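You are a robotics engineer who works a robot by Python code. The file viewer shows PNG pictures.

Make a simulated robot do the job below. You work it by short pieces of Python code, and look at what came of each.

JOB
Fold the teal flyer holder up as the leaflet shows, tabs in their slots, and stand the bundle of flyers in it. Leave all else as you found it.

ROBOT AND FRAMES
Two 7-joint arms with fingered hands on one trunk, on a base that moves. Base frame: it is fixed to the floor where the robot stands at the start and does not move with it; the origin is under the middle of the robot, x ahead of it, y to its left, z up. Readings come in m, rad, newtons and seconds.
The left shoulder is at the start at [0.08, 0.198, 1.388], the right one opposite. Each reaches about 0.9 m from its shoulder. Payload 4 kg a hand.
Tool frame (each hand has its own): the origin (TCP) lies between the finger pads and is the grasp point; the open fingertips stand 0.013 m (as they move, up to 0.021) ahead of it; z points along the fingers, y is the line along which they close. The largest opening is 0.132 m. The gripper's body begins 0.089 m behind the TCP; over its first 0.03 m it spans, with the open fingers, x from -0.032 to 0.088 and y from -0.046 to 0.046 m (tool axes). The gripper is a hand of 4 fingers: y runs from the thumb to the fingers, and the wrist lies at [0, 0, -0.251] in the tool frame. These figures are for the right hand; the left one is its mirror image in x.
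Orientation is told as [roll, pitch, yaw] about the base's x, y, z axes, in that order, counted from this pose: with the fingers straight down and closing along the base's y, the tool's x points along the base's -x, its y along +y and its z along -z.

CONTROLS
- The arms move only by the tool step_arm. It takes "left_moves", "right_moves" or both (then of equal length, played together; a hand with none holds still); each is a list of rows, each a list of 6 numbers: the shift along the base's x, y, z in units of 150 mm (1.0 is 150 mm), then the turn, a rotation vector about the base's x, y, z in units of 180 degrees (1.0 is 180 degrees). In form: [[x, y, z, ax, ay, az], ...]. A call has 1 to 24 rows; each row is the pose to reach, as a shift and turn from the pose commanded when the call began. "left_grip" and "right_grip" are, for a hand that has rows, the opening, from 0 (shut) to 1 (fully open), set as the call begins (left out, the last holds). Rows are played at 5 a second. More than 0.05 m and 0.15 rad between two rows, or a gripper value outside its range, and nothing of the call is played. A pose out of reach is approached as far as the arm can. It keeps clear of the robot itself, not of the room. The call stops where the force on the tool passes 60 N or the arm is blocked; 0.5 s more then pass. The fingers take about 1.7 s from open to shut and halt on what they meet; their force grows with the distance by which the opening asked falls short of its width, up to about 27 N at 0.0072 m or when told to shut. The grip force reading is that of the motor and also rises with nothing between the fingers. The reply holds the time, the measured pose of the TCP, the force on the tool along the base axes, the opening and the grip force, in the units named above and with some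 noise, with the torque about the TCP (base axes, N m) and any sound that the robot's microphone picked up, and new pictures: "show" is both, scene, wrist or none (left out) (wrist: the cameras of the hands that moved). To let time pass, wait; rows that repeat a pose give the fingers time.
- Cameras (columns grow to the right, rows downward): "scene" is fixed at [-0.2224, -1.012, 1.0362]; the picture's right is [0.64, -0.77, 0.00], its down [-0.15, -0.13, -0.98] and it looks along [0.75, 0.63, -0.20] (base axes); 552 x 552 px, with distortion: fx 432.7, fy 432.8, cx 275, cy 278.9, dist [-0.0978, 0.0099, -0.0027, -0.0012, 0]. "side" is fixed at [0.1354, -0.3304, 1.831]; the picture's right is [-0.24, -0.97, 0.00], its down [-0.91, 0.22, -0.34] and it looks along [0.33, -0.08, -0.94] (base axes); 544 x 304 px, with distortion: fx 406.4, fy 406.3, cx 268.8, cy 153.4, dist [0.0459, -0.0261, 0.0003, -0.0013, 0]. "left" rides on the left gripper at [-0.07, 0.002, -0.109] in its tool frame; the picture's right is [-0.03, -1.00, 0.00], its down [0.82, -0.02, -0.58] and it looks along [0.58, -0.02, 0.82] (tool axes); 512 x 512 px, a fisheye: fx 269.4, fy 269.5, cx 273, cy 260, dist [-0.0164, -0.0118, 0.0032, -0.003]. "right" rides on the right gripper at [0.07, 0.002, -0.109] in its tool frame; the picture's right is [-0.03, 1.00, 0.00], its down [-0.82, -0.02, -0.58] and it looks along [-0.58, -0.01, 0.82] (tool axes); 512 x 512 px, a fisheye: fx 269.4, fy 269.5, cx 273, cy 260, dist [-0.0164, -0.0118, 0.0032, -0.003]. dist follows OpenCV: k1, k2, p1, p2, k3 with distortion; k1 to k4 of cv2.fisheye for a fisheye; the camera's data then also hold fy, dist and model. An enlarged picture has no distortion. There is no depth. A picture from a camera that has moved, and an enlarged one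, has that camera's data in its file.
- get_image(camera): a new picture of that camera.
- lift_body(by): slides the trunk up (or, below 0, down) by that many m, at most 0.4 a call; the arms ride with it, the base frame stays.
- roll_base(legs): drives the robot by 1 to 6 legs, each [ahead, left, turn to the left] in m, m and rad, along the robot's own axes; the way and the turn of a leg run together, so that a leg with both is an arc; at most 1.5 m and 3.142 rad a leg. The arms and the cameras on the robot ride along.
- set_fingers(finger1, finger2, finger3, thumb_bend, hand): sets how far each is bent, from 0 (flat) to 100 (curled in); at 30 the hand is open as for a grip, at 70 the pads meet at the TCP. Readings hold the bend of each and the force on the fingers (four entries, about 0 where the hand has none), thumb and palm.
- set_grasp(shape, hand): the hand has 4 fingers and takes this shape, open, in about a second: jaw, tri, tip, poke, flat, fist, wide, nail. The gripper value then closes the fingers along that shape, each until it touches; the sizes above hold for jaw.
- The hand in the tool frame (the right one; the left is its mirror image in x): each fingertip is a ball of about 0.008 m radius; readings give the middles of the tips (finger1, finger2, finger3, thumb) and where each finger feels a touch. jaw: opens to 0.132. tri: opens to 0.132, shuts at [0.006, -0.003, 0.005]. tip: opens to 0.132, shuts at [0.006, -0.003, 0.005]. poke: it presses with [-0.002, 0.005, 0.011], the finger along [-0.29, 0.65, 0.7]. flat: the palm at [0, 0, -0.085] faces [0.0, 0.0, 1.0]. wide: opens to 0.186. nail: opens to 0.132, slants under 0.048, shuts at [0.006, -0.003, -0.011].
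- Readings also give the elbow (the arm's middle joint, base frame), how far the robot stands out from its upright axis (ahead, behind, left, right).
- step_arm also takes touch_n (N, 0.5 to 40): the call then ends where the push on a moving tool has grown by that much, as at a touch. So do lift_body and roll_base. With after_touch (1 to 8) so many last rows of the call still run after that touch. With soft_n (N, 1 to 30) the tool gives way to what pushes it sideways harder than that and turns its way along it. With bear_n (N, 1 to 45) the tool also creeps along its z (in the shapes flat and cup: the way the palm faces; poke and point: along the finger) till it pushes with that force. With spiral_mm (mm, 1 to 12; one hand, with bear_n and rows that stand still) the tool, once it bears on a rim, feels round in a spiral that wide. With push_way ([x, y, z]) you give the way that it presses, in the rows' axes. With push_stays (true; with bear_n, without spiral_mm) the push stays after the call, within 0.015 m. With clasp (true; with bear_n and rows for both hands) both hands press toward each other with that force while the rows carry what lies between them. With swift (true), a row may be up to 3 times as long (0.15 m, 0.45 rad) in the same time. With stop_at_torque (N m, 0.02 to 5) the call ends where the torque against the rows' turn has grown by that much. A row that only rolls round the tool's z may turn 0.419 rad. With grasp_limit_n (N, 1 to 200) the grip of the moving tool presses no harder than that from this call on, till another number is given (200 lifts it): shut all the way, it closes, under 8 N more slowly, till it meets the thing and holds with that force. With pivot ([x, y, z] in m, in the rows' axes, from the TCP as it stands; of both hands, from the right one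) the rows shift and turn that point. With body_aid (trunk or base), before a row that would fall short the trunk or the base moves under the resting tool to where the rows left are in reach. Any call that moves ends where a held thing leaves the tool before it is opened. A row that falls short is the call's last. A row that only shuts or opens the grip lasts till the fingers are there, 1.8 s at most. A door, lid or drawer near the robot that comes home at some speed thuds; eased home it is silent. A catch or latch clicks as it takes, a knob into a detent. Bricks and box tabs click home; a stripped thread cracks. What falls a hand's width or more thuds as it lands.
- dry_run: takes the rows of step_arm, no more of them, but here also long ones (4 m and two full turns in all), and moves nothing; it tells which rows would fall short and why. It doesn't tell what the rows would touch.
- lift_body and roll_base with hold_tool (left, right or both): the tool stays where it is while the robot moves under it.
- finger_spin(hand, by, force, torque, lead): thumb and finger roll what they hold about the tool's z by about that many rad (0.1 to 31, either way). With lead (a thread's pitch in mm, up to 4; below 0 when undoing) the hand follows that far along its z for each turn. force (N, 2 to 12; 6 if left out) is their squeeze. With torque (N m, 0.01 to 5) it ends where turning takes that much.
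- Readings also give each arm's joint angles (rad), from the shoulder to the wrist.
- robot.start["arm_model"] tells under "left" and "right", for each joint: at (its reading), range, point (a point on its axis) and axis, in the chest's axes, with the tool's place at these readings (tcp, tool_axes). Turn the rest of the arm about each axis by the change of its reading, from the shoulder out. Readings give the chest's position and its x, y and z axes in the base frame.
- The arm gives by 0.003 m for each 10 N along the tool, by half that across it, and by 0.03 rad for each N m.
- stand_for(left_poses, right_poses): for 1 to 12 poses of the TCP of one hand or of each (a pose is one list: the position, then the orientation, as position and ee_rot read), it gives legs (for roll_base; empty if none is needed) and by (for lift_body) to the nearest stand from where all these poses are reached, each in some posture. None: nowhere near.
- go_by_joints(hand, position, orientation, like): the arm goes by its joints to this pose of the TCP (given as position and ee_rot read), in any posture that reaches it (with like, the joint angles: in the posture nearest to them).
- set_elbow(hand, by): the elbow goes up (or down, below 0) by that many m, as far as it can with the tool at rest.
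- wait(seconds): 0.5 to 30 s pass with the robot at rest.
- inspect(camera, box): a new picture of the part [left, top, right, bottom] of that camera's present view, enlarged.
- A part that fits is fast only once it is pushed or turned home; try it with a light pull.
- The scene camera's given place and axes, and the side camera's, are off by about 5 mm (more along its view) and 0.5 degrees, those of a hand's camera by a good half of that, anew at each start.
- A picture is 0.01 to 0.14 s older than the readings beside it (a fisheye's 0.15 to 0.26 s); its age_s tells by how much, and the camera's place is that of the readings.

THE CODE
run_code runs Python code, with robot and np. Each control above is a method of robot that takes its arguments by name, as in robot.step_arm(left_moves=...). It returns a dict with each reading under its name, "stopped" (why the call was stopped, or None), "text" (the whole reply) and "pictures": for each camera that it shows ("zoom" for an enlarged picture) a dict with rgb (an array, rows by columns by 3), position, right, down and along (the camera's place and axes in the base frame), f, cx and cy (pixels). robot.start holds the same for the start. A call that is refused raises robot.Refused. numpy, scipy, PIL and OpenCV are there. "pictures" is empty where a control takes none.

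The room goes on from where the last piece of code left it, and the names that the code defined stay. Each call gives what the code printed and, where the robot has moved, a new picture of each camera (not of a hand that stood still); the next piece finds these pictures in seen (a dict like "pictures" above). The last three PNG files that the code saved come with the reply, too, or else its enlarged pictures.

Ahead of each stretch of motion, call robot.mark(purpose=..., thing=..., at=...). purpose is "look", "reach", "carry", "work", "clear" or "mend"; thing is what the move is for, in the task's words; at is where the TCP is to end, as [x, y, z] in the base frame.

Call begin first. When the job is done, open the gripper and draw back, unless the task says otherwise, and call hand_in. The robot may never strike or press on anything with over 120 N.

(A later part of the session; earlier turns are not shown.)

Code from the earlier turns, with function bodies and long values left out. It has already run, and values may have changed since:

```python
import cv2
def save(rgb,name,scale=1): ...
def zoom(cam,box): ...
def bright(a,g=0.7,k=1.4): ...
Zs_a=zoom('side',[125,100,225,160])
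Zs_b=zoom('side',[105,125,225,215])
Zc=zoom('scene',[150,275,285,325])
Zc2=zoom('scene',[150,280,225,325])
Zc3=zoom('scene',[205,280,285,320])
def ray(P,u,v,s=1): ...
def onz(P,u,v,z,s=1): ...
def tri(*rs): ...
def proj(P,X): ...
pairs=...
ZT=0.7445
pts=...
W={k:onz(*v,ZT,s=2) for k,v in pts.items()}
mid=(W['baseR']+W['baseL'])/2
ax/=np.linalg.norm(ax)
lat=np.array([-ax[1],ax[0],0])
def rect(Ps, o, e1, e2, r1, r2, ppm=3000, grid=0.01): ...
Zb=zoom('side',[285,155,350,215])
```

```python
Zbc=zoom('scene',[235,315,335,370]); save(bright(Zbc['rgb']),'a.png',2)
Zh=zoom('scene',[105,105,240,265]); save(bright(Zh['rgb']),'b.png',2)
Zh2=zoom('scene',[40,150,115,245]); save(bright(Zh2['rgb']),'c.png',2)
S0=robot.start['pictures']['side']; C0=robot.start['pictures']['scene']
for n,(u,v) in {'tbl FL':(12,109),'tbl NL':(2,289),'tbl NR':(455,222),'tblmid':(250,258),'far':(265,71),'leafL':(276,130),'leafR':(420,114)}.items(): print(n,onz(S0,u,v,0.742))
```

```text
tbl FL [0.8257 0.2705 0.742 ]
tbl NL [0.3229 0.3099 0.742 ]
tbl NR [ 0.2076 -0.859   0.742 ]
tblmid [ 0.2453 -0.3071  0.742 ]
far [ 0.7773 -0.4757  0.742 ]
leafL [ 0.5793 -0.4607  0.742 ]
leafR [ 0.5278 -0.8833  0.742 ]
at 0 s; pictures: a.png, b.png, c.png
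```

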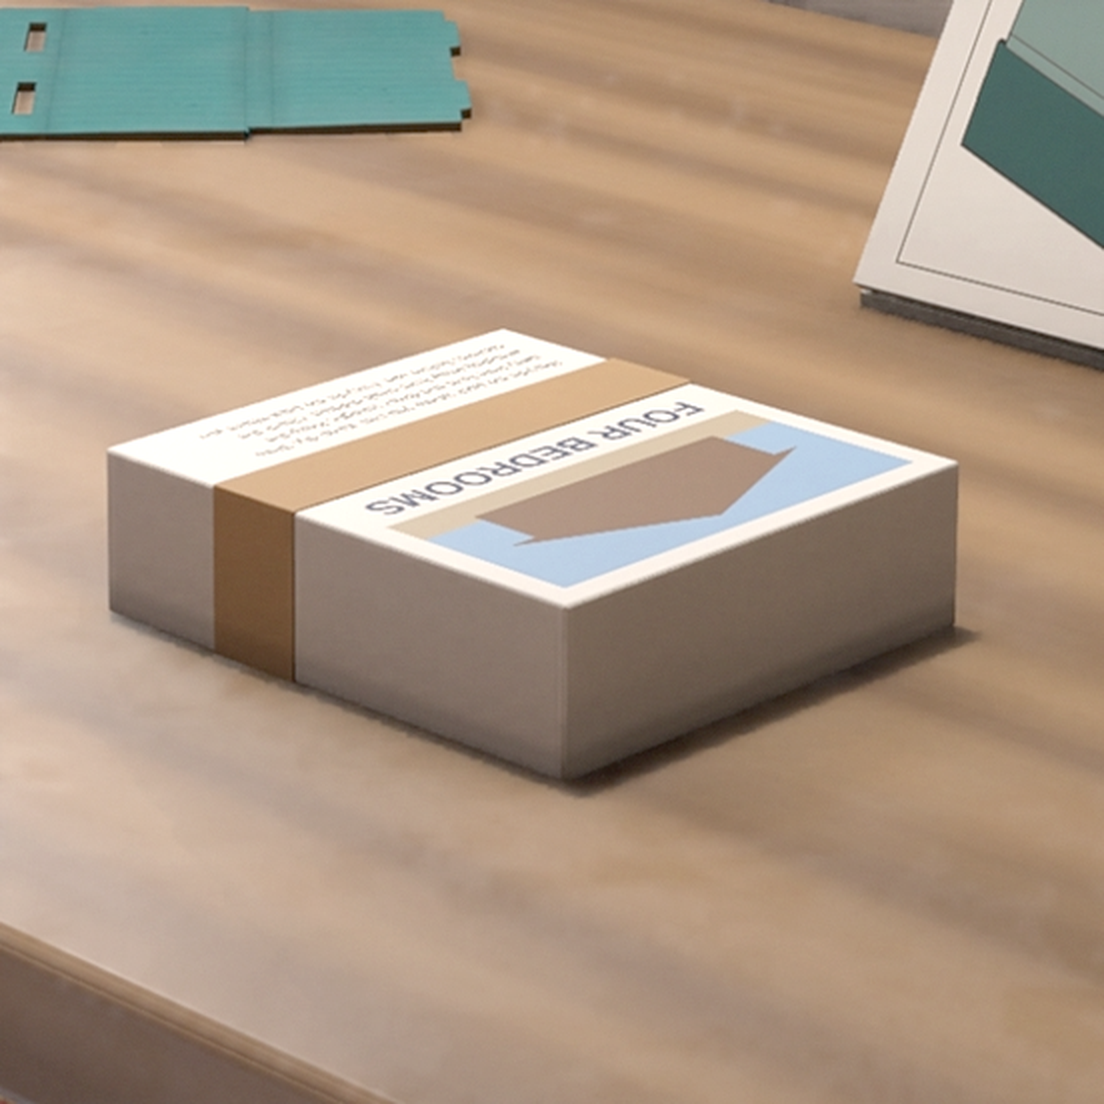

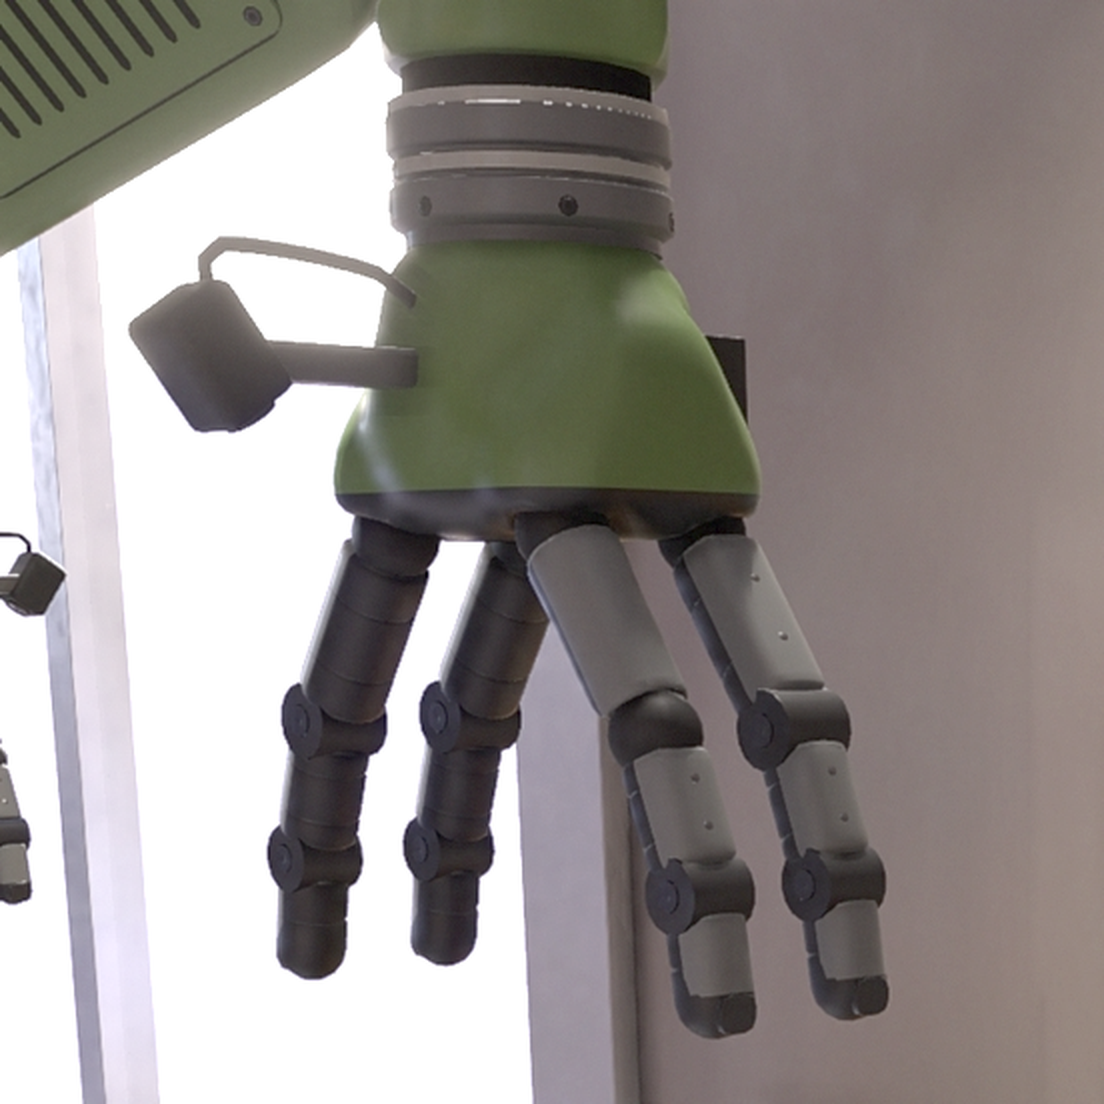

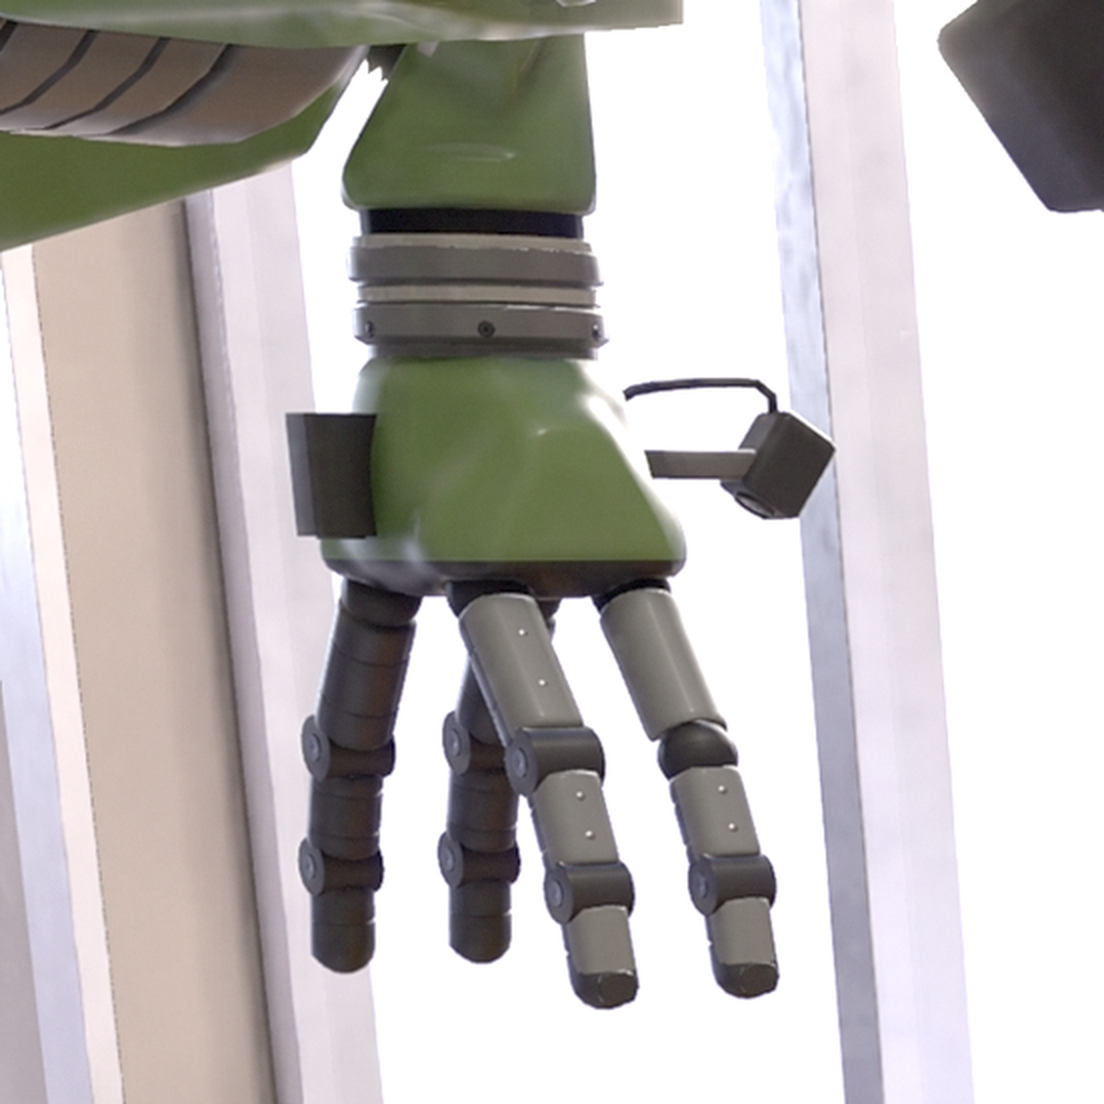

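```python
pb={'nearL':((364,519),(107,449)),'nearR':((778,448),(567,606)),'farR':((695,91),(958,463)),'farL':((294,156),(503,329)),'botnearR':((762,475),(567,780))}
BP={}
for k,(a,b) in pb.items():
    BP[k],e=tri(ray(Zb,*a,s=2),ray(Zbc,*b,s=2)); print(k,BP[k],e)
print(np.linalg.norm(BP['nearL']-BP['nearR']),np.linalg.norm(BP['farR']-BP['nearR']),np.linalg.norm(BP['farL']-BP['farR']),np.linalg.norm(BP['farL']-BP['nearL']))
print(robot.start['text'])
import time
```

```text
nearL [ 0.3405 -0.4645  0.7722] [0.0013920314891940873, 0.0013920314891940773]
nearR [ 0.3326 -0.5733  0.7723] [0.001987439313536749, 0.001987439313536802]
farR [ 0.4314 -0.5805  0.7717] [0.0020619219141210406, 0.002061921914120909]
farL [ 0.4395 -0.4721  0.7719] [0.0015614666501097961, 0.0015614666501096977]
botnearR [ 0.3321 -0.5737  0.7434] [0.0018627904302321904, 0.0018627904302321568]
0.1090268546647288 0.09903152392046782 0.10873064350005325 0.09932482181405432
time: 0.0
left_position: [0.3623, 0.2683, 0.9235]
left_ee_rot: [0.0, 0.0, 0.001]
left_contact_force: [0.5, 0.5, -0.2]
left_torque: [-0.01, -0.05, 0.02]
left_gripper_width: 0.132
left_finger_force: 0.1
left_shape: jaw
left_bend: [30.0, 30.0, 30.0, 30.0]
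left_finger forces: [0.0, 0.0, 0.0, 0.1, 0.1, 0.0]
left_fingertips: [[-0.0188, 0.0743, 0.0046], [0.0183, 0.074, 0.0047], [0.0187, -0.0738, 0.0051], [-0.0182, -0.0743, 0.0055]]
left_joint angles: [0.25, -0.7, 1.091, 1.487, 2.236, 2.395, -2.726]
left_elbow: [0.0707, 0.1963, 1.1191]
right_position: [0.1723, -0.4739, 0.9617]
right_ee_rot: [0.001, 0.0, -0.001]
right_contact_force: [-0.3, 0.3, 0.3]
right_torque: [0.02, 0.01, -0.01]
right_gripper_width: 0.1318
right_finger_force: 0.0
right_shape: jaw
right_bend: [30.0, 30.0, 30.0, 30.0]
right_finger forces: [0.0, 0.0, 0.0, 0.0, 0.0, 0.0]
right_fingertips: [[0.0187, 0.0747, 0.0056], [-0.0183, 0.0735, 0.0048], [-0.0179, -0.0742, 0.0041], [0.0186, -0.0736, 0.0051]]
right_joint angles: [1.25, -0.791, 1.29, 1.433, 2.154, 2.506, -0.668]
right_elbow: [0.0788, -0.1877, 1.1403]
trunk travel left (down, up): [-0.798, 0.042]
robot x, y, heading: [-0.0034, 0.0014, 0.002]
stands out: [0.457, 0.275, 0.352, 0.557]
chest position: [0.001, -0.0014, 1.3876]
chest axes: [[1.0, 0.0, -0.0006], [0.0, 1.0, 0.0003], [0.0006, -0.0003, 1.0]]
at 0 s; pictures: none, as the robot has not moved
```

```python
from scipy.spatial.transform import Rotation as Rot, Slerp
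from scipy.optimize import least_squares
R0=np.diag([-1.,1,-1])
def R_of(rpy): return Rot.from_euler('xyz',rpy).as_matrix()@R0
def rpy_of(R): return Rot.from_matrix(R@R0).as_euler('xyz')
AM=robot.start['arm_model']
def fk(h,q,chest=np.array([0.001,-0.0014,1.3876]),full=False):
    m=AM[h]; R=np.eye(3); t=np.zeros(3); P=[]
    for i in range(7):
        a=np.array(m['axis'][i]); a=a/np.linalg.norm(a); p=np.array(m['point'][i])
        P.append(R@p+t+chest)
        Ri=Rot.from_rotvec(a*(q[i]-m['at'][i])).as_matrix()
        t=R@(p-Ri@p)+t; R=R@Ri
    pos=R@np.array(m['tcp'])+t+chest; Rt=R@np.array(m['tool_axes']).T
    return (pos,Rt,np.array(P)) if full else (pos,Rt)
def ik(h,p,R,q0,dz=0,w=0.002):
    rg=np.array(AM[h]['range']); ch=np.array([0.001,-0.0014,1.3876+dz]); q0=np.clip(q0,rg[:,0]+1e-3,rg[:,1]-1e-3)
    def f(q):
        a,b=fk(h,q,ch); return np.r_[a-p,0.2*Rot.from_matrix(b@R.T).as_rotvec(),w*(q-q0)]
    s=least_squares(f,q0,bounds=(rg[:,0],rg[:,1]),max_nfev=60)
    return s.x,np.linalg.norm(s.fun[:6])
ZN1=zoom('side',[0,225,140,304]); save(bright(ZN1['rgb']),'a.png',2)
ZN2=zoom('side',[130,215,290,304]); save(bright(ZN2['rgb']),'b.png',2)
ex,ey,ez=np.eye(3)
save(rect([S0],np.array([0,0,0.742]),-ey,ex,(-0.4,0.9),(0.15,0.9),ppm=900,grid=0.02),'c.png')
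```

```text
at 0 s; pictures: a.png, b.png, c.png
```

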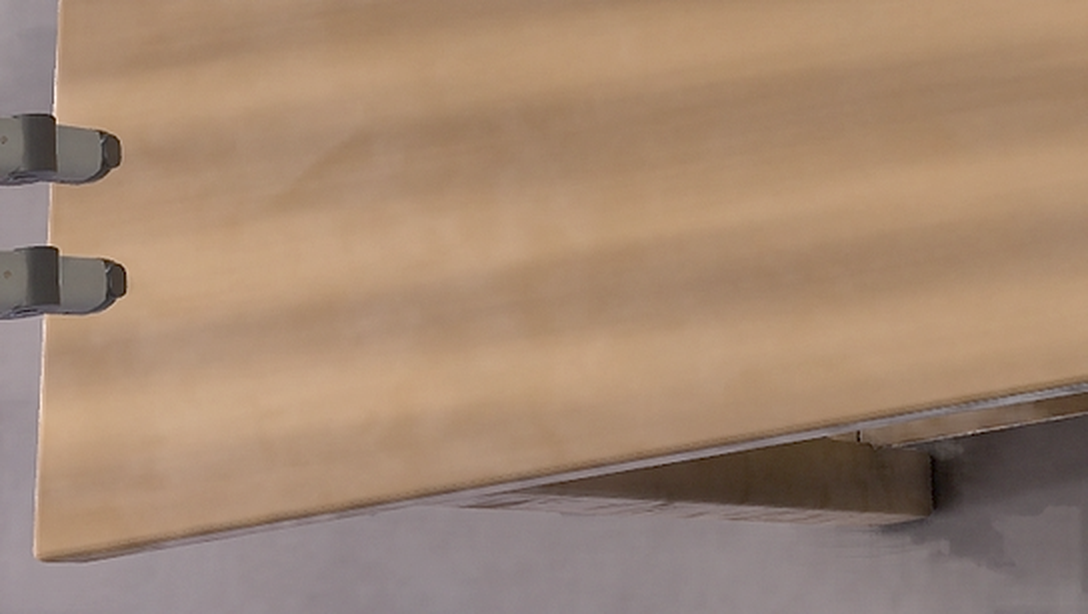

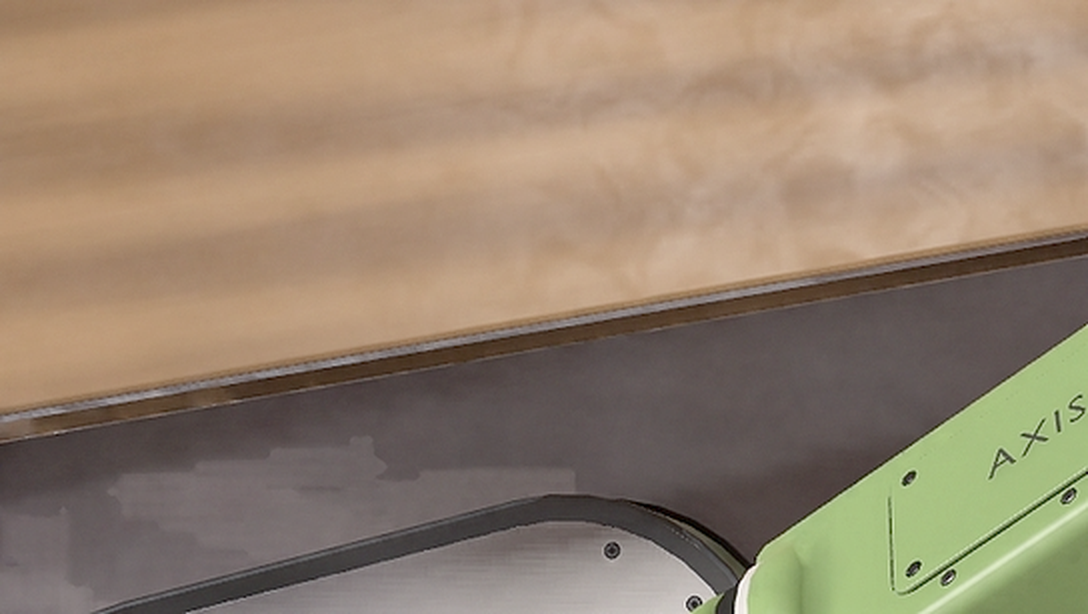

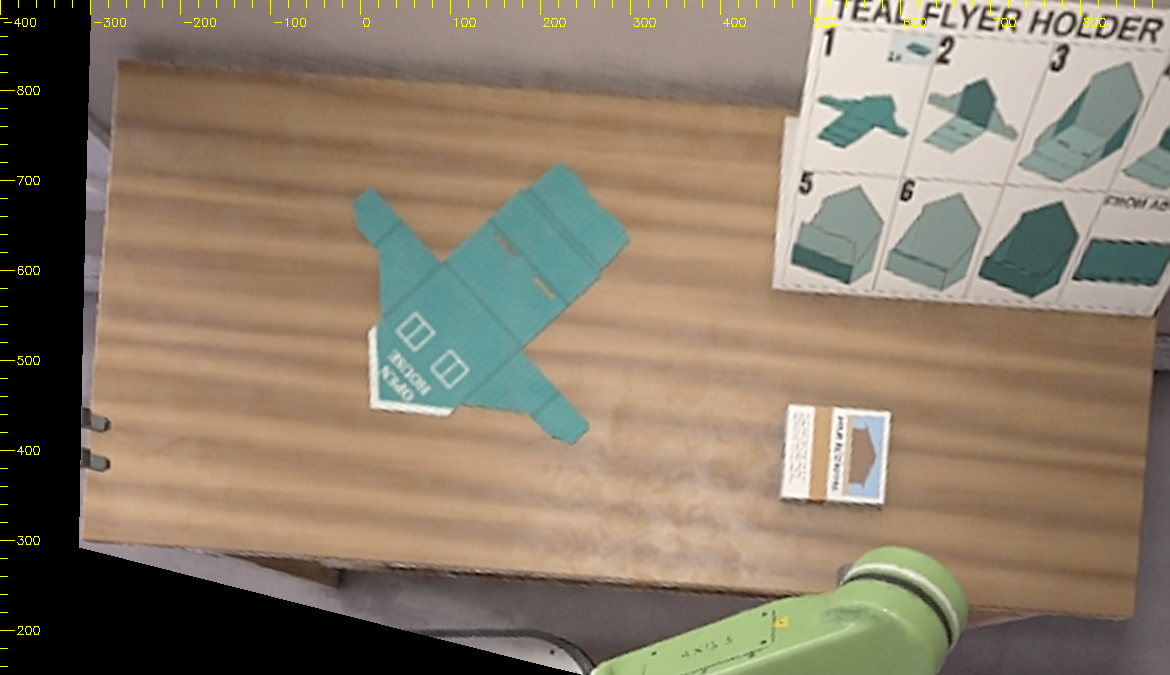

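```python
TZ=0.7422
print(onz(ZN1,36,560,TZ,2),onz(ZN1,58,10,TZ,2),onz(ZN1,1080,388,TZ,2),onz(ZN2,10,418,TZ,2),onz(ZN2,1080,233,TZ,2))
def frame(yawdeg):
    a=np.radians(yawdeg); return np.array([np.cos(a),np.sin(a),0]),np.array([-np.sin(a),np.cos(a),0])
def Rzy(z,y):
    z=z/np.linalg.norm(z); y=y-z*(y@z); y/=np.linalg.norm(y); return np.stack([np.cross(y,z),y,z],1)
def left_pose(H,yaw,ang,r=0.132,sgn=1):
    u,v=frame(yaw); a=np.radians(ang); d=-u*np.cos(a)+ez*np.sin(a); n=u*np.sin(a)+ez*np.cos(a)
    return H+r*d,Rzy(-d,sgn*n)
def right_R(yaw,tilt,sgn=1):
    u,v=frame(yaw); t=np.radians(tilt); return Rzy(-ez*np.cos(t)-u*np.sin(t),sgn*(u*np.cos(t)-ez*np.sin(t)))
qL0=np.array(robot.start['left_joint angles']); qR0=np.array(robot.start['right_joint angles'])
def track(h,poses,q,dz,n=5,pr=True):
    p0,Ra=fk(h,q,np.array([0.001,-0.0014,1.3876+dz]))
    for p,R in poses:
        sl=Slerp([0,1],Rot.from_matrix([Ra,R])); em=0
        for s in np.linspace(0,1,n+1)[1:]:
            q,e=ik(h,p0+(p-p0)*s,sl(s).as_matrix(),q,dz); em=max(em,e)
        P=fk(h,q,np.array([0.001,-0.0014,1.3876+dz]),True)[2]
        if pr: print(h,p.round(3),q.round(2),'err %.4f'%em,'elbow',P[3].round(2),'wrist',P[5].round(2))
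        p0,Ra=p,R
    return q
dz=-0.15
for sgn in (1,-1):
    print('near edge',sgn)
    H1=np.array([0.35,0.06,TZ+.001]); H2=np.array([0.47,0.08,TZ+.001])
    ps=[left_pose(H1,-47,22,0.18,sgn),left_pose(H1,-47,22,sgn=sgn)]+[left_pose(H1+(H2-H1)*s,-47-33*s,22+68*s,sgn=sgn) for s in (.25,.5,.75,1)]+[left_pose(H2,-80,125,sgn=sgn)]
    track('left',ps,qL0,dz)
    print('left edge',sgn)
    H1=np.array([0.47,0.185,TZ+.001])
    ps=[left_pose(H1,-94,22,0.18,sgn),left_pose(H1,-94,22,sgn=sgn)]+[left_pose(H1+(H2-H1)*s,-94+14*s,22+68*s,sgn=sgn) for s in (.25,.5,.75,1)]+[left_pose(H2,-80,125,sgn=sgn)]
    track('left',ps,qL0,dz)
```

```text
[0.3004 0.3083 0.7422] [0.4807 0.296  0.7422] [ 0.2733 -0.0274  0.7422] [ 0.2749 -0.0037  0.7422] [ 0.2452 -0.4112  0.7422]
near edge 1
left [0.236 0.182 0.811] [-1.5  -1.15 -0.45  2.32  0.86  0.89 -0.91] err 0.0459 elbow [0.06 0.52 1.14] wrist [0.07 0.34 0.89]
left [0.267 0.15  0.793] [-1.79 -1.11 -0.45  2.36  1.16  1.03 -1.14] err 0.0095 elbow [0.15 0.51 1.13] wrist [0.11 0.32 0.89]
left [0.322 0.149 0.826] [-1.87 -1.15 -0.45  2.56  1.51  1.14 -1.6 ] err 0.0736 elbow [0.17 0.51 1.14] wrist [0.11 0.29 0.93]
left [0.377 0.136 0.853] [-1.87 -1.15 -0.44  2.57  1.53  1.2  -1.81] err 0.1545 elbow [0.17 0.5  1.14] wrist [0.11 0.28 0.94]
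left [0.428 0.112 0.869] [-1.87 -1.15 -0.05  2.57  1.67  1.67 -2.72] err 0.2247 elbow [0.17 0.48 1.08] wrist [0.08 0.2  0.98]
left [0.47  0.08  0.875] [-0.74 -1.15  1.66  0.79  1.91  0.89 -3.  ] err 0.2378 elbow [0.05 0.22 1.04] wrist [0.26 0.03 0.92]
left [0.483 0.005 0.851] [-0.93 -0.53  1.66  0.03  1.77  1.34 -3.  ] err 0.2673 elbow [0.13 0.13 1.05] wrist [ 0.29 -0.08  0.9 ]
left edge 1
left [0.482 0.351 0.811] [ 0.75  1.04 -0.21  0.33  2.73  2.77 -0.42] err 0.0143 elbow [0.29 0.4  1.07] wrist [0.49 0.58 0.91]
left [0.479 0.307 0.793] [ 0.69  0.81 -0.03  0.43  2.72  2.84 -0.41] err 0.0060 elbow [0.28 0.37 1.03] wrist [0.49 0.54 0.89]
left [0.471 0.261 0.826] [ 0.59  0.04  0.92  0.67  2.66  2.86 -0.08] err 0.0001 elbow [0.22 0.29 1.  ] wrist [0.47 0.46 0.98]
left [0.466 0.206 0.853] [ 0.38 -0.24  1.06  1.1   2.53  2.81  0.27] err 0.0000 elbow [0.18 0.24 0.99] wrist [0.46 0.35 1.06]
left [0.466 0.145 0.869] [ 0.06 -0.33  1.16  1.25  2.25  2.79  0.56] err 0.0000 elbow [0.17 0.2  0.99] wrist [0.46 0.22 1.11]
left [0.47  0.08  0.875] [-0.29 -0.25  1.26  1.04  1.87  2.83  0.77] err 0.0000 elbow [0.2  0.16 1.02] wrist [0.47 0.08 1.13]
left [0.483 0.005 0.851] [-0.66  0.39  0.93  0.3   1.39  2.86  0.98] err 0.0000 elbow [0.27 0.05 1.08] wrist [ 0.51 -0.14  1.06]
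near edge -1
left [0.236 0.182 0.811] [ 1.27 -0.81  0.35  2.08  2.86  2.85 -3.  ] err 0.0471 elbow [0.03 0.04 0.96] wrist [0.12 0.33 0.94]
left [0.267 0.15  0.793] [ 1.23 -0.53 -0.21  2.34  2.86  2.86 -3.  ] err 0.0416 elbow [0.02 0.04 0.94] wrist [0.13 0.32 0.92]
left [0.322 0.149 0.826] [ 0.76 -0.29 -0.21  2.48  2.86  2.79 -2.57] err 0.0309 elbow [0.01 0.13 0.91] wrist [0.22 0.33 1.  ]
left [0.377 0.136 0.853] [ 0.27 -0.07 -0.17  2.49  2.63  2.72 -2.19] err 0.0250 elbow [0.06 0.19 0.9 ] wrist [0.31 0.26 1.06]
left [0.428 0.112 0.869] [-0.05 -0.4   0.98  1.62  2.16  2.86 -2.34] err 0.0001 elbow [0.14 0.19 0.96] wrist [0.4  0.18 1.11]
left [0.47  0.08  0.875] [-0.29 -0.24  1.25  1.06  1.85  2.86 -2.4 ] err 0.0000 elbow [0.2  0.16 1.01] wrist [0.47 0.08 1.13]
left [0.483 0.005 0.851] [-0.66  0.39  0.93  0.31  1.39  2.86 -2.16] err 0.0000 elbow [0.27 0.05 1.08] wrist [ 0.51 -0.14  1.06]
left edge -1
left [0.482 0.351 0.811] [ 0.71  0.46  0.65  0.27  2.86  2.61 -3.  ] err 0.0731 elbow [0.26 0.35 1.04] wrist [0.49 0.54 0.95]
left [0.479 0.307 0.793] [ 0.66  0.36  0.39  0.75  2.86  2.73 -3.  ] err 0.0712 elbow [0.24 0.32 0.98] wrist [0.48 0.5  0.93]
left [0.471 0.261 0.826] [ 0.57 -0.04  1.21  0.37  2.86  2.57 -3.  ] err 0.0530 elbow [0.22 0.28 1.04] wrist [0.47 0.45 0.99]
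left [0.466 0.206 0.853] [ 0.38 -0.4   1.49  0.67  2.78  2.47 -2.69] err 0.0000 elbow [0.17 0.23 1.04] wrist [0.46 0.35 1.06]
left [0.466 0.145 0.869] [ 0.06 -0.53  1.59  0.86  2.54  2.41 -2.33] err 0.0000 elbow [0.16 0.2  1.04] wrist [0.46 0.22 1.11]
left [0.47  0.08  0.875] [-0.29 -0.38  1.6   0.7   2.18  2.47 -2.07] err 0.0000 elbow [0.18 0.17 1.06] wrist [0.47 0.08 1.13]
left [0.483 0.005 0.851] [-0.66  0.41  1.05  0.07  1.63  2.62 -1.9 ] err 0.0000 elbow [0.27 0.05 1.1 ] wrist [ 0.51 -0.14  1.06]
at 0 s; pictures: none, as the robot has not moved
```

```python
def rod(a,t):
    K=np.array([[0,-a[2],a[1]],[a[2],0,-a[0]],[-a[1],a[0],0]]); return np.eye(3)+np.sin(t)*K+(1-np.cos(t))*K@K
MD={h:(np.array(AM[h]['axis'])/np.linalg.norm(AM[h]['axis'],axis=1)[:,None],np.array(AM[h]['point']),np.array(AM[h]['at']),np.array(AM[h]['range']),np.array(AM[h]['tcp']),np.array(AM[h]['tool_axes']).T) for h in('left','right')}
CH0=np.array([0.001,-0.0014,1.3876])
def fkj(h,q,dz):
    A,Pt,at,rg,tcp,TA=MD[h]; R=np.eye(3); t=CH0+[0,0,dz]; P=np.zeros((7,3)); Ax=np.zeros((7,3))
    for i in range(7):
        P[i]=R@Pt[i]+t; Ax[i]=R@A[i]; Ri=rod(A[i],q[i]-at[i]); t=R@(Pt[i]-Ri@Pt[i])+t; R=R@Ri
    p=R@tcp+t
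    return p,R@TA,np.r_[np.cross(Ax,p-P).T,Ax.T],P
def ik2(h,p,R,q,dz,it=60,mg=0.03):
    rg=MD[h][3]; q=np.array(q,float); lo=rg[:,0]+mg; hi=rg[:,1]-mg
    for k in range(it):
        a,b,J,P=fkj(h,q,dz); e=np.r_[p-a,0.25*Rot.from_matrix(R@b.T).as_rotvec()]; J=J*np.r_[1,1,1,.25,.25,.25][:,None]
        g=0.02*(1/(q-rg[:,0]+0.05)**2-1/(rg[:,1]-q+0.05)**2); g=np.clip(g,-.1,.1)*(k<it-10)
        free=np.ones(7,bool)
        for _ in range(3):
            Jf=J*free; Jp=Jf.T@np.linalg.inv(Jf@Jf.T+1e-5*np.eye(6))
            dq=Jp@e+(np.eye(7)-Jp@Jf)@(g*free)
            bad=((q<=lo+1e-6)&(dq<0))|((q>=hi-1e-6)&(dq>0))
            if not (bad&free).any(): break
            free&=~bad
        dq*=min(1,0.25/(np.abs(dq).max()+1e-9)); q=np.clip(q+dq,lo,hi)
    a,b,J,P=fkj(h,q,dz); e=np.linalg.norm(np.r_[p-a,0.25*Rot.from_matrix(R@b.T).as_rotvec()])
    return q,e,np.minimum(q-rg[:,0],rg[:,1]-q).min()
def BF(H,yaw,u_,v_,w_):
    u,v=frame(yaw); return H+(u*u_+v*v_+ez*w_)/1000
t0=time.time()
qLs=np.array([0,-0.4,1.2,1.1,2.2,2.5,0.6]); qRs=np.array([0,-0.4,1.2,1.1,2.2,2.3,0.])
for dz in (0.0,-0.06,-0.12):
  for yaw in (-85,-100,-115):
    for Hx,Hy in ((0.42,0.05),(0.42,0.15),(0.47,0.1)):
        H=np.array([Hx,Hy,TZ]); out=[]
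        for ang in (90,120):
            q,e,m=ik2('left',*left_pose(H,yaw,ang),qLs,dz,40); out.append('L%d %s'%(ang,'%.2f'%m if e<1e-3 else 'X%.3f'%e))
        for nm,pt,tl in (('far',(-20,125,30),30),('near',(-20,-125,30),30),('front',(160,0,12),40),('pinch',(66,0,25),20)):
            best=None
            for sg in (1,-1):
                q,e,m=ik2('right',BF(H,yaw,*pt),right_R(yaw,tl,sg),qRs,dz,40)
                out.append('%s%+d %s'%(nm,sg,'%.2f'%m if e<1e-3 else 'X%.3f'%e))
        print(dz,yaw,Hx,Hy,' | '.join(out))
print(time.time()-t0)
```

```text
0.0 -85 0.42 0.05 L90 0.55 | L120 0.46 | far+1 X0.191 | far-1 X0.113 | near+1 X0.159 | near-1 X0.095 | front+1 X0.270 | front-1 X0.091 | pinch+1 X0.035 | pinch-1 X0.031
0.0 -85 0.42 0.15 L90 0.56 | L120 0.46 | far+1 X0.172 | far-1 X0.126 | near+1 X0.058 | near-1 X0.097 | front+1 X0.282 | front-1 X0.125 | pinch+1 X0.046 | pinch-1 X0.032
0.0 -85 0.47 0.1 L90 0.53 | L120 0.54 | far+1 X0.192 | far-1 X0.145 | near+1 X0.148 | near-1 X0.062 | front+1 X0.283 | front-1 X0.112 | pinch+1 X0.052 | pinch-1 X0.045
0.0 -100 0.42 0.05 L90 0.55 | L120 0.50 | far+1 X0.151 | far-1 X0.106 | near+1 X0.052 | near-1 X0.096 | front+1 X0.258 | front-1 X0.117 | pinch+1 X0.038 | pinch-1 X0.033
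0.0 -100 0.42 0.15 L90 0.56 | L120 0.53 | far+1 X0.136 | far-1 X0.127 | near+1 X0.042 | near-1 X0.068 | front+1 X0.249 | front-1 X0.134 | pinch+1 X0.023 | pinch-1 X0.024
0.0 -100 0.47 0.1 L90 0.53 | L120 0.59 | far+1 X0.092 | far-1 X0.128 | near+1 X0.064 | near-1 X0.049 | front+1 X0.250 | front-1 X0.137 | pinch+1 X0.038 | pinch-1 X0.041
0.0 -115 0.42 0.05 L90 0.55 | L120 0.57 | far+1 X0.094 | far-1 X0.068 | near+1 X0.030 | near-1 X0.047 | front+1 X0.111 | front-1 X0.136 | pinch+1 X0.019 | pinch-1 X0.025
0.0 -115 0.42 0.15 L90 0.56 | L120 0.63 | far+1 X0.102 | far-1 X0.105 | near+1 X0.012 | near-1 X0.009 | front+1 X0.090 | front-1 X0.164 | pinch+1 X0.015 | pinch-1 X0.017
0.0 -115 0.47 0.1 L90 0.53 | L120 0.68 | far+1 X0.122 | far-1 X0.117 | near+1 X0.035 | near-1 X0.031 | front+1 X0.112 | front-1 X0.150 | pinch+1 X0.022 | pinch-1 X0.028
-0.06 -85 0.42 0.05 L90 0.40 | L120 0.24 | far+1 X0.132 | far-1 X0.073 | near+1 X0.068 | near-1 X0.058 | front+1 X0.143 | front-1 X0.059 | pinch+1 0.03 | pinch-1 0.03
-0.06 -85 0.42 0.15 L90 0.37 | L120 0.26 | far+1 X0.150 | far-1 X0.100 | near+1 X0.073 | near-1 X0.052 | front+1 X0.217 | front-1 X0.093 | pinch+1 X0.009 | pinch-1 X0.008
-0.06 -85 0.47 0.1 L90 0.42 | L120 0.35 | far+1 X0.165 | far-1 X0.112 | near+1 X0.077 | near-1 X0.060 | front+1 X0.210 | front-1 X0.084 | pinch+1 X0.009 | pinch-1 X0.008
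-0.06 -100 0.42 0.05 L90 0.40 | L120 0.32 | far+1 X0.088 | far-1 X0.071 | near+1 X0.042 | near-1 X0.051 | front+1 X0.194 | front-1 X0.080 | pinch+1 0.03 | pinch-1 0.03
-0.06 -100 0.42 0.15 L90 0.37 | L120 0.35 | far+1 X0.066 | far-1 X0.068 | near+1 X0.030 | near-1 X0.027 | front+1 X0.201 | front-1 X0.108 | pinch+1 X0.003 | pinch-1 X0.003
-0.06 -100 0.47 0.1 L90 0.42 | L120 0.41 | far+1 X0.075 | far-1 X0.100 | near+1 X0.041 | near-1 X0.051 | front+1 X0.202 | front-1 X0.101 | pinch+1 X0.008 | pinch-1 X0.008
-0.06 -115 0.42 0.05 L90 0.40 | L120 0.40 | far+1 X0.047 | far-1 X0.070 | near+1 X0.014 | near-1 X0.013 | front+1 X0.192 | front-1 X0.108 | pinch+1 0.03 | pinch-1 0.03
-0.06 -115 0.42 0.15 L90 0.38 | L120 0.43 | far+1 X0.059 | far-1 X0.050 | near+1 0.03 | near-1 0.04 | front+1 X0.072 | front-1 X0.117 | pinch+1 0.04 | pinch-1 0.05
-0.06 -115 0.47 0.1 L90 0.42 | L120 0.48 | far+1 X0.074 | far-1 X0.055 | near+1 X0.012 | near-1 X0.015 | front+1 X0.175 | front-1 X0.118 | pinch+1 0.03 | pinch-1 0.03
-0.12 -85 0.42 0.05 L90 0.11 | L120 0.03 | far+1 X0.059 | far-1 X0.037 | near+1 X0.021 | near-1 X0.028 | front+1 X0.017 | front-1 X0.022 | pinch+1 0.12 | pinch-1 0.14
-0.12 -85 0.42 0.15 L90 0.07 | L120 0.03 | far+1 X0.087 | far-1 X0.072 | near+1 X0.027 | near-1 X0.028 | front+1 X0.065 | front-1 X0.060 | pinch+1 0.08 | pinch-1 0.09
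-0.12 -85 0.47 0.1 L90 0.18 | L120 0.12 | far+1 X0.100 | far-1 X0.059 | near+1 X0.025 | near-1 X0.029 | front+1 X0.044 | front-1 X0.055 | pinch+1 0.07 | pinch-1 0.09
-0.12 -100 0.42 0.05 L90 0.12 | L120 0.07 | far+1 X0.054 | far-1 X0.034 | near+1 X0.022 | near-1 X0.022 | front+1 X0.042 | front-1 X0.039 | pinch+1 0.10 | pinch-1 0.11
-0.12 -100 0.42 0.15 L90 0.08 | L120 0.07 | far+1 X0.060 | far-1 X0.057 | near+1 X0.006 | near-1 X0.006 | front+1 X0.130 | front-1 X0.078 | pinch+1 0.09 | pinch-1 0.10
-0.12 -100 0.47 0.1 L90 0.18 | L120 0.20 | far+1 X0.073 | far-1 X0.066 | near+1 X0.021 | near-1 X0.019 | front+1 X0.111 | front-1 X0.056 | pinch+1 0.07 | pinch-1 0.09
-0.12 -115 0.42 0.05 L90 0.12 | L120 0.14 | far+1 X0.041 | far-1 X0.035 | near+1 0.04 | near-1 0.04 | front+1 X0.130 | front-1 X0.077 | pinch+1 0.11 | pinch-1 0.13
-0.12 -115 0.42 0.15 L90 0.08 | L120 0.19 | far+1 X0.034 | far-1 X0.035 | near+1 0.11 | near-1 0.12 | front+1 X0.089 | front-1 X0.090 | pinch+1 0.15 | pinch-1 0.16
-0.12 -115 0.47 0.1 L90 0.19 | L120 0.29 | far+1 X0.046 | far-1 X0.043 | near+1 0.03 | near-1 0.04 | front+1 X0.125 | front-1 X0.071 | pinch+1 0.11 | pinch-1 0.12
8.94097638130188
at 0 s; pictures: none, as the robot has not moved
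```

```python
def allik(h,p,R,dz,seeds=None):
    res=[]
    for j5 in (2.2,0.7,-0.7,-2.2):
        for j6 in (2.2,-2.2):
            for j7 in (-1.5,1.5):
                q,e,m=ik2(h,p,R,[0,-0.3,1.1,1.0,j5,j6,j7],dz,40)
                if e<1e-3 and not any(np.abs(q-r[0]).max()<0.5 for r in res): res.append((q,m))
    return res
dz=-0.12; H=np.array([0.42,0.08,TZ])
for yaw in (-90,-120,-150,-180):
    for tl in (0,15,30,45):
        p=BF(H,yaw,66,0,25)
        print(yaw,tl,[(q.round(2).tolist(),round(m,2)) for q,m in allik('right',p,right_R(yaw,tl,1),dz)])
```

```text
-90 0 [([-0.56, -0.16, 0.74, 1.23, 2.32, 2.28, -1.84], np.float64(0.55)), ([-0.56, -0.28, 1.02, 0.99, 0.74, -2.14, 2.87], np.float64(0.13))]
-90 15 [([-0.41, -0.2, 0.6, 1.43, 2.64, 2.15, -1.85], np.float64(0.22)), ([-0.41, -0.38, 0.99, 1.13, 0.9, -2.0, 2.67], np.float64(0.33))]
-90 30 [([-0.25, -0.4, 0.86, 1.24, 1.12, -1.9, 2.47], np.float64(0.54)), ([-0.25, -0.66, 1.61, 0.46, 0.99, -1.56, 2.17], np.float64(0.04))]
-90 45 [([-0.1, -0.37, 0.76, 1.22, 1.37, -1.85, 2.26], np.float64(0.75)), ([-0.1, -0.61, 1.38, 0.61, -2.83, 1.64, -2.12], np.float64(0.03))]
-120 0 [([-0.63, -0.23, 0.74, 1.32, 2.29, 2.31, -1.27], np.float64(0.55)), ([-0.63, -0.12, 0.5, 1.5, 0.92, -2.41, -2.65], np.float64(0.36))]
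-120 15 [([-0.54, -0.33, 0.56, 1.65, 2.6, 2.01, -1.15], np.float64(0.26)), ([-0.54, -0.26, 0.43, 1.73, 0.82, -2.05, -2.93], np.float64(0.07))]
-120 30 [([-0.43, -0.63, 0.78, 1.58, 0.76, -1.55, 2.97], np.float64(0.03))]
-120 45 [([-0.3, -0.69, 0.64, 1.65, 0.93, -1.24, 2.59], np.float64(0.41)), ([-0.3, -0.89, 1.01, 1.38, -2.83, 1.14, -1.27], np.float64(0.03))]
-150 0 [([-0.72, -0.24, 0.73, 1.35, 2.29, 2.32, -0.66], np.float64(0.54)), ([-0.72, -0.23, 0.71, 1.36, 0.86, -2.33, -2.09], np.float64(0.53))]
-150 15 [([-0.76, -0.36, 0.55, 1.68, 2.43, 1.98, -0.43], np.float64(0.43)), ([-0.76, -0.37, 0.57, 1.67, 0.59, -1.98, -2.27], np.float64(0.73))]
-150 30 [([-0.81, -0.52, 0.48, 1.83, 2.54, 1.54, -0.16], np.float64(0.32)), ([-0.81, -0.52, 0.49, 1.82, 0.3, -1.53, -2.4], np.float64(0.6))]
-150 45 [([-0.88, -0.63, 0.4, 1.87, 2.53, 1.06, 0.18], np.float64(0.33)), ([-0.88, -0.64, 0.4, 1.87, -0.04, -1.06, -2.39], np.float64(0.52))]
-180 0 [([-0.79, -0.17, 0.69, 1.31, 2.29, 2.32, -0.06], np.float64(0.54)), ([-0.79, -0.21, 0.78, 1.24, 0.82, -2.27, -1.52], np.float64(0.59))]
-180 15 [([-0.93, -0.28, 0.62, 1.51, 2.22, 2.08, 0.18], np.float64(0.64)), ([-0.93, -0.31, 0.68, 1.46, 0.49, -2.06, -1.56], np.float64(0.8))]
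-180 30 [([-1.08, -0.37, 0.57, 1.58, 2.1, 1.85, 0.45], np.float64(0.77)), ([-1.08, -0.39, 0.61, 1.55, 0.12, -1.84, -1.51], np.float64(0.77)), ([-1.08, -0.05, -0.03, 1.95, 0.18, -1.95, -1.5], np.float64(0.43))]
-180 45 [([-1.24, -0.41, 0.52, 1.56, 1.88, 1.69, 0.75], np.float64(0.63)), ([-1.24, -0.42, 0.54, 1.54, -0.23, -1.69, -1.36], np.float64(0.63)), ([-1.24, -0.76, 1.26, 0.96, 1.93, 1.49, 0.98], np.float64(0.39))]
at 0 s; pictures: none, as the robot has not moved
```

```python
E0=np.array([0.3004,0.3083,TZ]); En=np.array([0.068,0.9977,0])
def hinge_at_edge(x,yaw,over=0.026,r=0.132):
    u,v=frame(yaw)
    # TCP (flat pose) stands 'over' beyond the edge, plus the skew allowance
    sk=abs(v@En)*0.026
    H=np.array([x,0.2,TZ+0.001]); d=((H-u*r)-E0)@En
    return H+En*(over+sk-d)
for dz in (-0.06,-0.12):
  for yaw in (-55,-70,-85,-94):
    for x in (0.38,0.42,0.46):
        H=hinge_at_edge(x,yaw); out=[]
        for ang,r in ((22,0.17),(22,0.132),(32,0.132),(45,0.132)):
            q,e,m=ik2('left',*left_pose(H,yaw,ang,r),[0.7,0,0.6,0.9,2.6,2.4,-0.4],dz,40)
            out.append('%d %s'%(ang,'%.2f (%.2f %.2f)'%(m,q[4],q[5]) if e<1e-3 else 'X%.3f'%e))
        print(dz,yaw,H.round(3),' | '.join(out))
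```

```text
-0.06 -55 [0.383 0.242 0.743] 22 0.03 (2.75 2.83) | 22 0.03 (2.83 2.83) | 32 0.03 (2.83 2.76) | 45 0.03 (2.83 2.61)
-0.06 -55 [0.423 0.239 0.743] 22 X0.007 | 22 X0.027 | 32 X0.026 | 45 X0.014
-0.06 -55 [0.463 0.237 0.743] 22 X0.031 | 22 X0.054 | 32 X0.053 | 45 X0.034
-0.06 -70 [0.381 0.218 0.743] 22 0.03 (2.67 2.83) | 22 0.04 (2.75 2.82) | 32 0.05 (2.71 2.82) | 45 0.11 (2.67 2.75)
-0.06 -70 [0.421 0.216 0.743] 22 0.04 (2.82 2.76) | 22 X0.013 | 32 0.03 (2.83 2.76) | 45 0.03 (2.83 2.59)
-0.06 -70 [0.461 0.213 0.743] 22 X0.021 | 22 X0.039 | 32 X0.032 | 45 X0.005
-0.06 -85 [0.38  0.202 0.743] 22 0.03 (2.59 2.83) | 22 0.06 (2.67 2.80) | 32 0.03 (2.61 2.83) | 45 0.03 (2.53 2.83)
-0.06 -85 [0.42  0.2   0.743] 22 X0.009 | 22 X0.008 | 32 0.10 (2.76 2.72) | 45 0.13 (2.65 2.74)
-0.06 -85 [0.46  0.197 0.743] 22 X0.030 | 22 X0.036 | 32 X0.007 | 45 0.06 (2.80 2.58)
-0.06 -94 [0.38  0.197 0.743] 22 X0.015 | 22 X0.005 | 32 0.03 (2.55 2.83) | 45 0.03 (2.48 2.83)
-0.06 -94 [0.42  0.194 0.743] 22 X0.040 | 22 X0.046 | 32 0.13 (2.69 2.73) | 45 0.04 (2.53 2.82)
-0.06 -94 [0.459 0.191 0.743] 22 X0.074 | 22 X0.041 | 32 X0.006 | 45 0.16 (2.70 2.64)
-0.12 -55 [0.383 0.242 0.743] 22 0.03 (2.75 2.83) | 22 0.03 (2.83 2.83) | 32 0.03 (2.78 2.83) | 45 0.03 (2.67 2.83)
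-0.12 -55 [0.423 0.239 0.743] 22 X0.007 | 22 X0.026 | 32 X0.009 | 45 0.04 (2.82 2.70)
-0.12 -55 [0.463 0.237 0.743] 22 X0.030 | 22 X0.048 | 32 X0.026 | 45 X0.003
-0.12 -70 [0.381 0.218 0.743] 22 X0.002 | 22 0.03 (2.74 2.83) | 32 0.03 (2.70 2.83) | 45 0.03 (2.61 2.83)
-0.12 -70 [0.421 0.216 0.743] 22 0.03 (2.77 2.83) | 22 X0.001 | 32 0.03 (2.78 2.83) | 45 0.03 (2.66 2.83)
-0.12 -70 [0.461 0.213 0.743] 22 X0.006 | 22 X0.021 | 32 X0.004 | 45 0.10 (2.77 2.74)
-0.12 -85 [0.38  0.202 0.743] 22 X0.014 | 22 0.03 (2.64 2.83) | 32 0.03 (2.61 2.83) | 45 0.03 (2.53 2.83)
-0.12 -85 [0.42  0.2   0.743] 22 0.03 (2.67 2.83) | 22 0.03 (2.72 2.83) | 32 0.03 (2.67 2.83) | 45 0.03 (2.58 2.83)
-0.12 -85 [0.46  0.197 0.743] 22 0.03 (2.74 2.83) | 22 0.05 (2.82 2.80) | 32 0.03 (2.73 2.83) | 45 0.03 (2.61 2.83)
-0.12 -94 [0.38  0.197 0.743] 22 X0.009 | 22 X0.005 | 32 0.03 (2.55 2.83) | 45 0.03 (2.48 2.83)
-0.12 -94 [0.42  0.194 0.743] 22 0.05 (2.62 2.81) | 22 0.03 (2.65 2.83) | 32 0.03 (2.61 2.83) | 45 0.03 (2.52 2.83)
-0.12 -94 [0.459 0.191 0.743] 22 X0.019 | 22 X0.009 | 32 0.03 (2.66 2.83) | 45 0.03 (2.56 2.83)
at 0 s; pictures: none, as the robot has not moved
```

```python
for dz in (-0.06,-0.12):
  for yaw in (-47,-55,-70,-85):
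    for x in (0.40,0.44,0.48):
        H=hinge_at_edge(x,yaw); out=[]
        for sg,j7 in ((1,2.0),(1,-2.5),(-1,0.5)):
          for ang,r in ((22,0.17),(22,0.132)):
            q,e,m=ik2('left',*left_pose(H,yaw,ang,r,sg),[0.7,0,0.6,0.9,2.0,-2.3,j7],dz,40)
            out.append('%+d %s'%(sg,'%.2f (%.2f %.2f %.2f)'%(m,q[4],q[5],q[6]) if e<1e-3 else 'X%.3f'%e))
        print(dz,yaw,H.round(3),' | '.join(out))
```

```text
-0.06 -47 [0.404 0.256 0.743] +1 0.16 (2.10 -2.70 -1.00) | +1 0.32 (2.01 -2.54 -1.08) | +1 0.25 (2.00 -2.61 -1.13) | +1 0.40 (1.93 -2.46 -1.20) | -1 0.28 (1.97 -2.58 1.97) | -1 0.42 (1.91 -2.44 1.91)
-0.06 -47 [0.444 0.253 0.743] +1 0.33 (2.03 -2.54 -1.04) | +1 0.50 (1.94 -2.37 -1.14) | +1 0.40 (1.95 -2.46 -1.15) | +1 0.54 (1.90 -2.33 -1.21) | -1 0.42 (1.94 -2.44 1.96) | -1 0.55 (1.89 -2.31 1.91)
-0.06 -47 [0.483 0.251 0.743] +1 0.50 (1.95 -2.37 -1.10) | +1 0.65 (1.88 -2.21 -1.19) | +1 0.53 (1.92 -2.33 -1.17) | +1 0.68 (1.85 -2.18 -1.24) | -1 0.55 (1.90 -2.32 1.95) | -1 0.69 (1.85 -2.17 1.88)
-0.06 -55 [0.403 0.241 0.743] +1 0.16 (2.06 -2.70 -1.07) | +1 0.26 (2.03 -2.60 -1.08) | +1 0.20 (2.01 -2.66 -1.13) | +1 0.35 (1.94 -2.52 -1.20) | -1 0.23 (1.98 -2.64 1.98) | -1 0.37 (1.92 -2.50 1.91)
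-0.06 -55 [0.443 0.238 0.743] +1 0.28 (2.04 -2.59 -1.06) | +1 0.43 (1.95 -2.43 -1.15) | +1 0.34 (1.96 -2.52 -1.16) | +1 0.47 (1.91 -2.39 -1.21) | -1 0.36 (1.94 -2.50 1.95) | -1 0.49 (1.90 -2.38 1.91)
-0.06 -55 [0.482 0.235 0.743] +1 0.44 (1.96 -2.42 -1.13) | +1 0.58 (1.89 -2.28 -1.21) | +1 0.47 (1.93 -2.39 -1.18) | +1 0.60 (1.87 -2.26 -1.25) | -1 0.48 (1.91 -2.38 1.94) | -1 0.61 (1.86 -2.25 1.88)
-0.06 -70 [0.401 0.217 0.743] +1 0.11 (2.02 -2.75 -1.13) | +1 0.19 (2.00 -2.67 -1.14) | +1 0.12 (2.01 -2.74 -1.14) | +1 0.25 (1.95 -2.62 -1.21) | -1 0.18 (1.96 -2.68 1.93) | -1 0.27 (1.93 -2.60 1.91)
-0.06 -70 [0.441 0.214 0.743] +1 0.25 (1.97 -2.61 -1.18) | +1 0.36 (1.92 -2.50 -1.24) | +1 0.27 (1.95 -2.59 -1.21) | +1 0.38 (1.90 -2.48 -1.27) | -1 0.28 (1.93 -2.58 1.91) | -1 0.39 (1.88 -2.47 1.86)
-0.06 -70 [0.481 0.212 0.743] +1 0.42 (1.87 -2.44 -1.31) | +1 0.52 (1.84 -2.34 -1.34) | +1 0.43 (1.87 -2.44 -1.31) | +1 0.52 (1.83 -2.34 -1.35) | -1 0.43 (1.86 -2.43 1.83) | -1 0.50 (1.83 -2.34 1.79)
-0.06 -85 [0.4   0.201 0.743] +1 0.24 (1.72 -2.53 -1.51) | +1 0.25 (1.85 -2.62 -1.34) | +1 0.24 (1.72 -2.53 -1.51) | +1 0.26 (1.84 -2.60 -1.37) | -1 0.26 (1.72 -2.53 1.62) | -1 0.28 (1.79 -2.55 1.71)
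-0.06 -85 [0.44  0.198 0.743] +1 X0.015 | +1 X0.008 | +1 X0.016 | +1 X0.009 | -1 X0.016 | -1 X0.011
-0.06 -85 [0.48  0.195 0.743] +1 X0.033 | +1 X0.029 | +1 X0.031 | +1 X0.026 | -1 X0.034 | -1 X0.026
-0.12 -47 [0.404 0.256 0.743] +1 0.06 (2.21 -2.80 -0.86) | +1 0.15 (2.20 -2.71 -0.82) | +1 0.07 (2.20 -2.80 -0.87) | +1 0.23 (2.11 -2.64 -0.94) | -1 0.10 (2.16 -2.76 2.22) | -1 0.26 (2.08 -2.60 2.15)
-0.12 -47 [0.444 0.253 0.743] +1 0.15 (2.24 -2.72 -0.75) | +1 0.32 (2.12 -2.54 -0.84) | +1 0.24 (2.13 -2.63 -0.89) | +1 0.40 (2.04 -2.46 -0.97) | -1 0.27 (2.09 -2.59 2.19) | -1 0.42 (2.01 -2.44 2.13)
-0.12 -47 [0.483 0.251 0.743] +1 0.33 (2.14 -2.53 -0.80) | +1 0.51 (2.02 -2.36 -0.91) | +1 0.40 (2.05 -2.46 -0.93) | +1 0.55 (1.97 -2.31 -1.00) | -1 0.42 (2.03 -2.44 2.17) | -1 0.57 (1.96 -2.30 2.11)
-0.12 -55 [0.403 0.241 0.743] +1 0.03 (2.20 -2.83 -0.89) | +1 0.13 (2.17 -2.73 -0.89) | +1 0.03 (2.20 -2.83 -0.89) | +1 0.16 (2.13 -2.70 -0.94) | -1 0.05 (2.18 -2.82 2.23) | -1 0.20 (2.09 -2.66 2.15)
-0.12 -55 [0.443 0.238 0.743] +1 0.14 (2.18 -2.72 -0.86) | +1 0.23 (2.17 -2.63 -0.82) | +1 0.17 (2.16 -2.69 -0.89) | +1 0.32 (2.06 -2.54 -0.97) | -1 0.20 (2.12 -2.66 2.20) | -1 0.35 (2.03 -2.51 2.12)
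-0.12 -55 [0.482 0.235 0.743] +1 0.24 (2.17 -2.62 -0.80) | +1 0.41 (2.06 -2.45 -0.91) | +1 0.32 (2.08 -2.54 -0.94) | +1 0.46 (2.01 -2.40 -1.00) | -1 0.35 (2.05 -2.51 2.16) | -1 0.48 (1.99 -2.38 2.11)
-0.12 -70 [0.401 0.217 0.743] +1 0.04 (2.10 -2.82 -1.03) | +1 0.04 (2.18 -2.83 -0.92) | +1 0.04 (2.10 -2.82 -1.04) | +1 0.04 (2.18 -2.83 -0.93) | -1 0.03 (2.04 -2.76 2.03) | -1 0.09 (2.12 -2.77 2.14)
-0.12 -70 [0.441 0.214 0.743] +1 0.03 (2.20 -2.83 -0.88) | +1 0.15 (2.15 -2.72 -0.92) | +1 0.05 (2.18 -2.81 -0.91) | +1 0.17 (2.12 -2.69 -0.96) | -1 0.13 (2.10 -2.73 2.13) | -1 0.20 (2.09 -2.66 2.14)
-0.12 -70 [0.481 0.212 0.743] +1 0.15 (2.15 -2.71 -0.91) | +1 0.26 (2.10 -2.60 -0.94) | +1 0.18 (2.13 -2.68 -0.94) | +1 0.31 (2.05 -2.55 -1.02) | -1 0.20 (2.10 -2.66 2.16) | -1 0.33 (2.03 -2.53 2.09)
-0.12 -85 [0.4   0.201 0.743] +1 X0.005 | +1 0.08 (2.02 -2.78 -1.14) | +1 X0.005 | +1 0.07 (2.01 -2.76 -1.16) | -1 X0.005 | -1 0.03 (1.97 -2.73 1.94)
-0.12 -85 [0.44  0.198 0.743] +1 0.11 (2.01 -2.75 -1.15) | +1 0.07 (2.11 -2.79 -1.01) | +1 0.06 (1.95 -2.70 -1.22) | +1 0.13 (2.05 -2.73 -1.09) | -1 0.03 (1.92 -2.67 1.88) | -1 0.14 (1.96 -2.65 1.94)
-0.12 -85 [0.48  0.195 0.743] +1 0.24 (1.86 -2.55 -1.33) | +1 0.25 (1.98 -2.62 -1.16) | +1 0.24 (1.86 -2.55 -1.33) | +1 0.26 (1.97 -2.60 -1.17) | -1 0.25 (1.86 -2.55 1.81) | -1 0.27 (1.92 -2.55 1.90)
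at 0 s; pictures: none, as the robot has not moved
```

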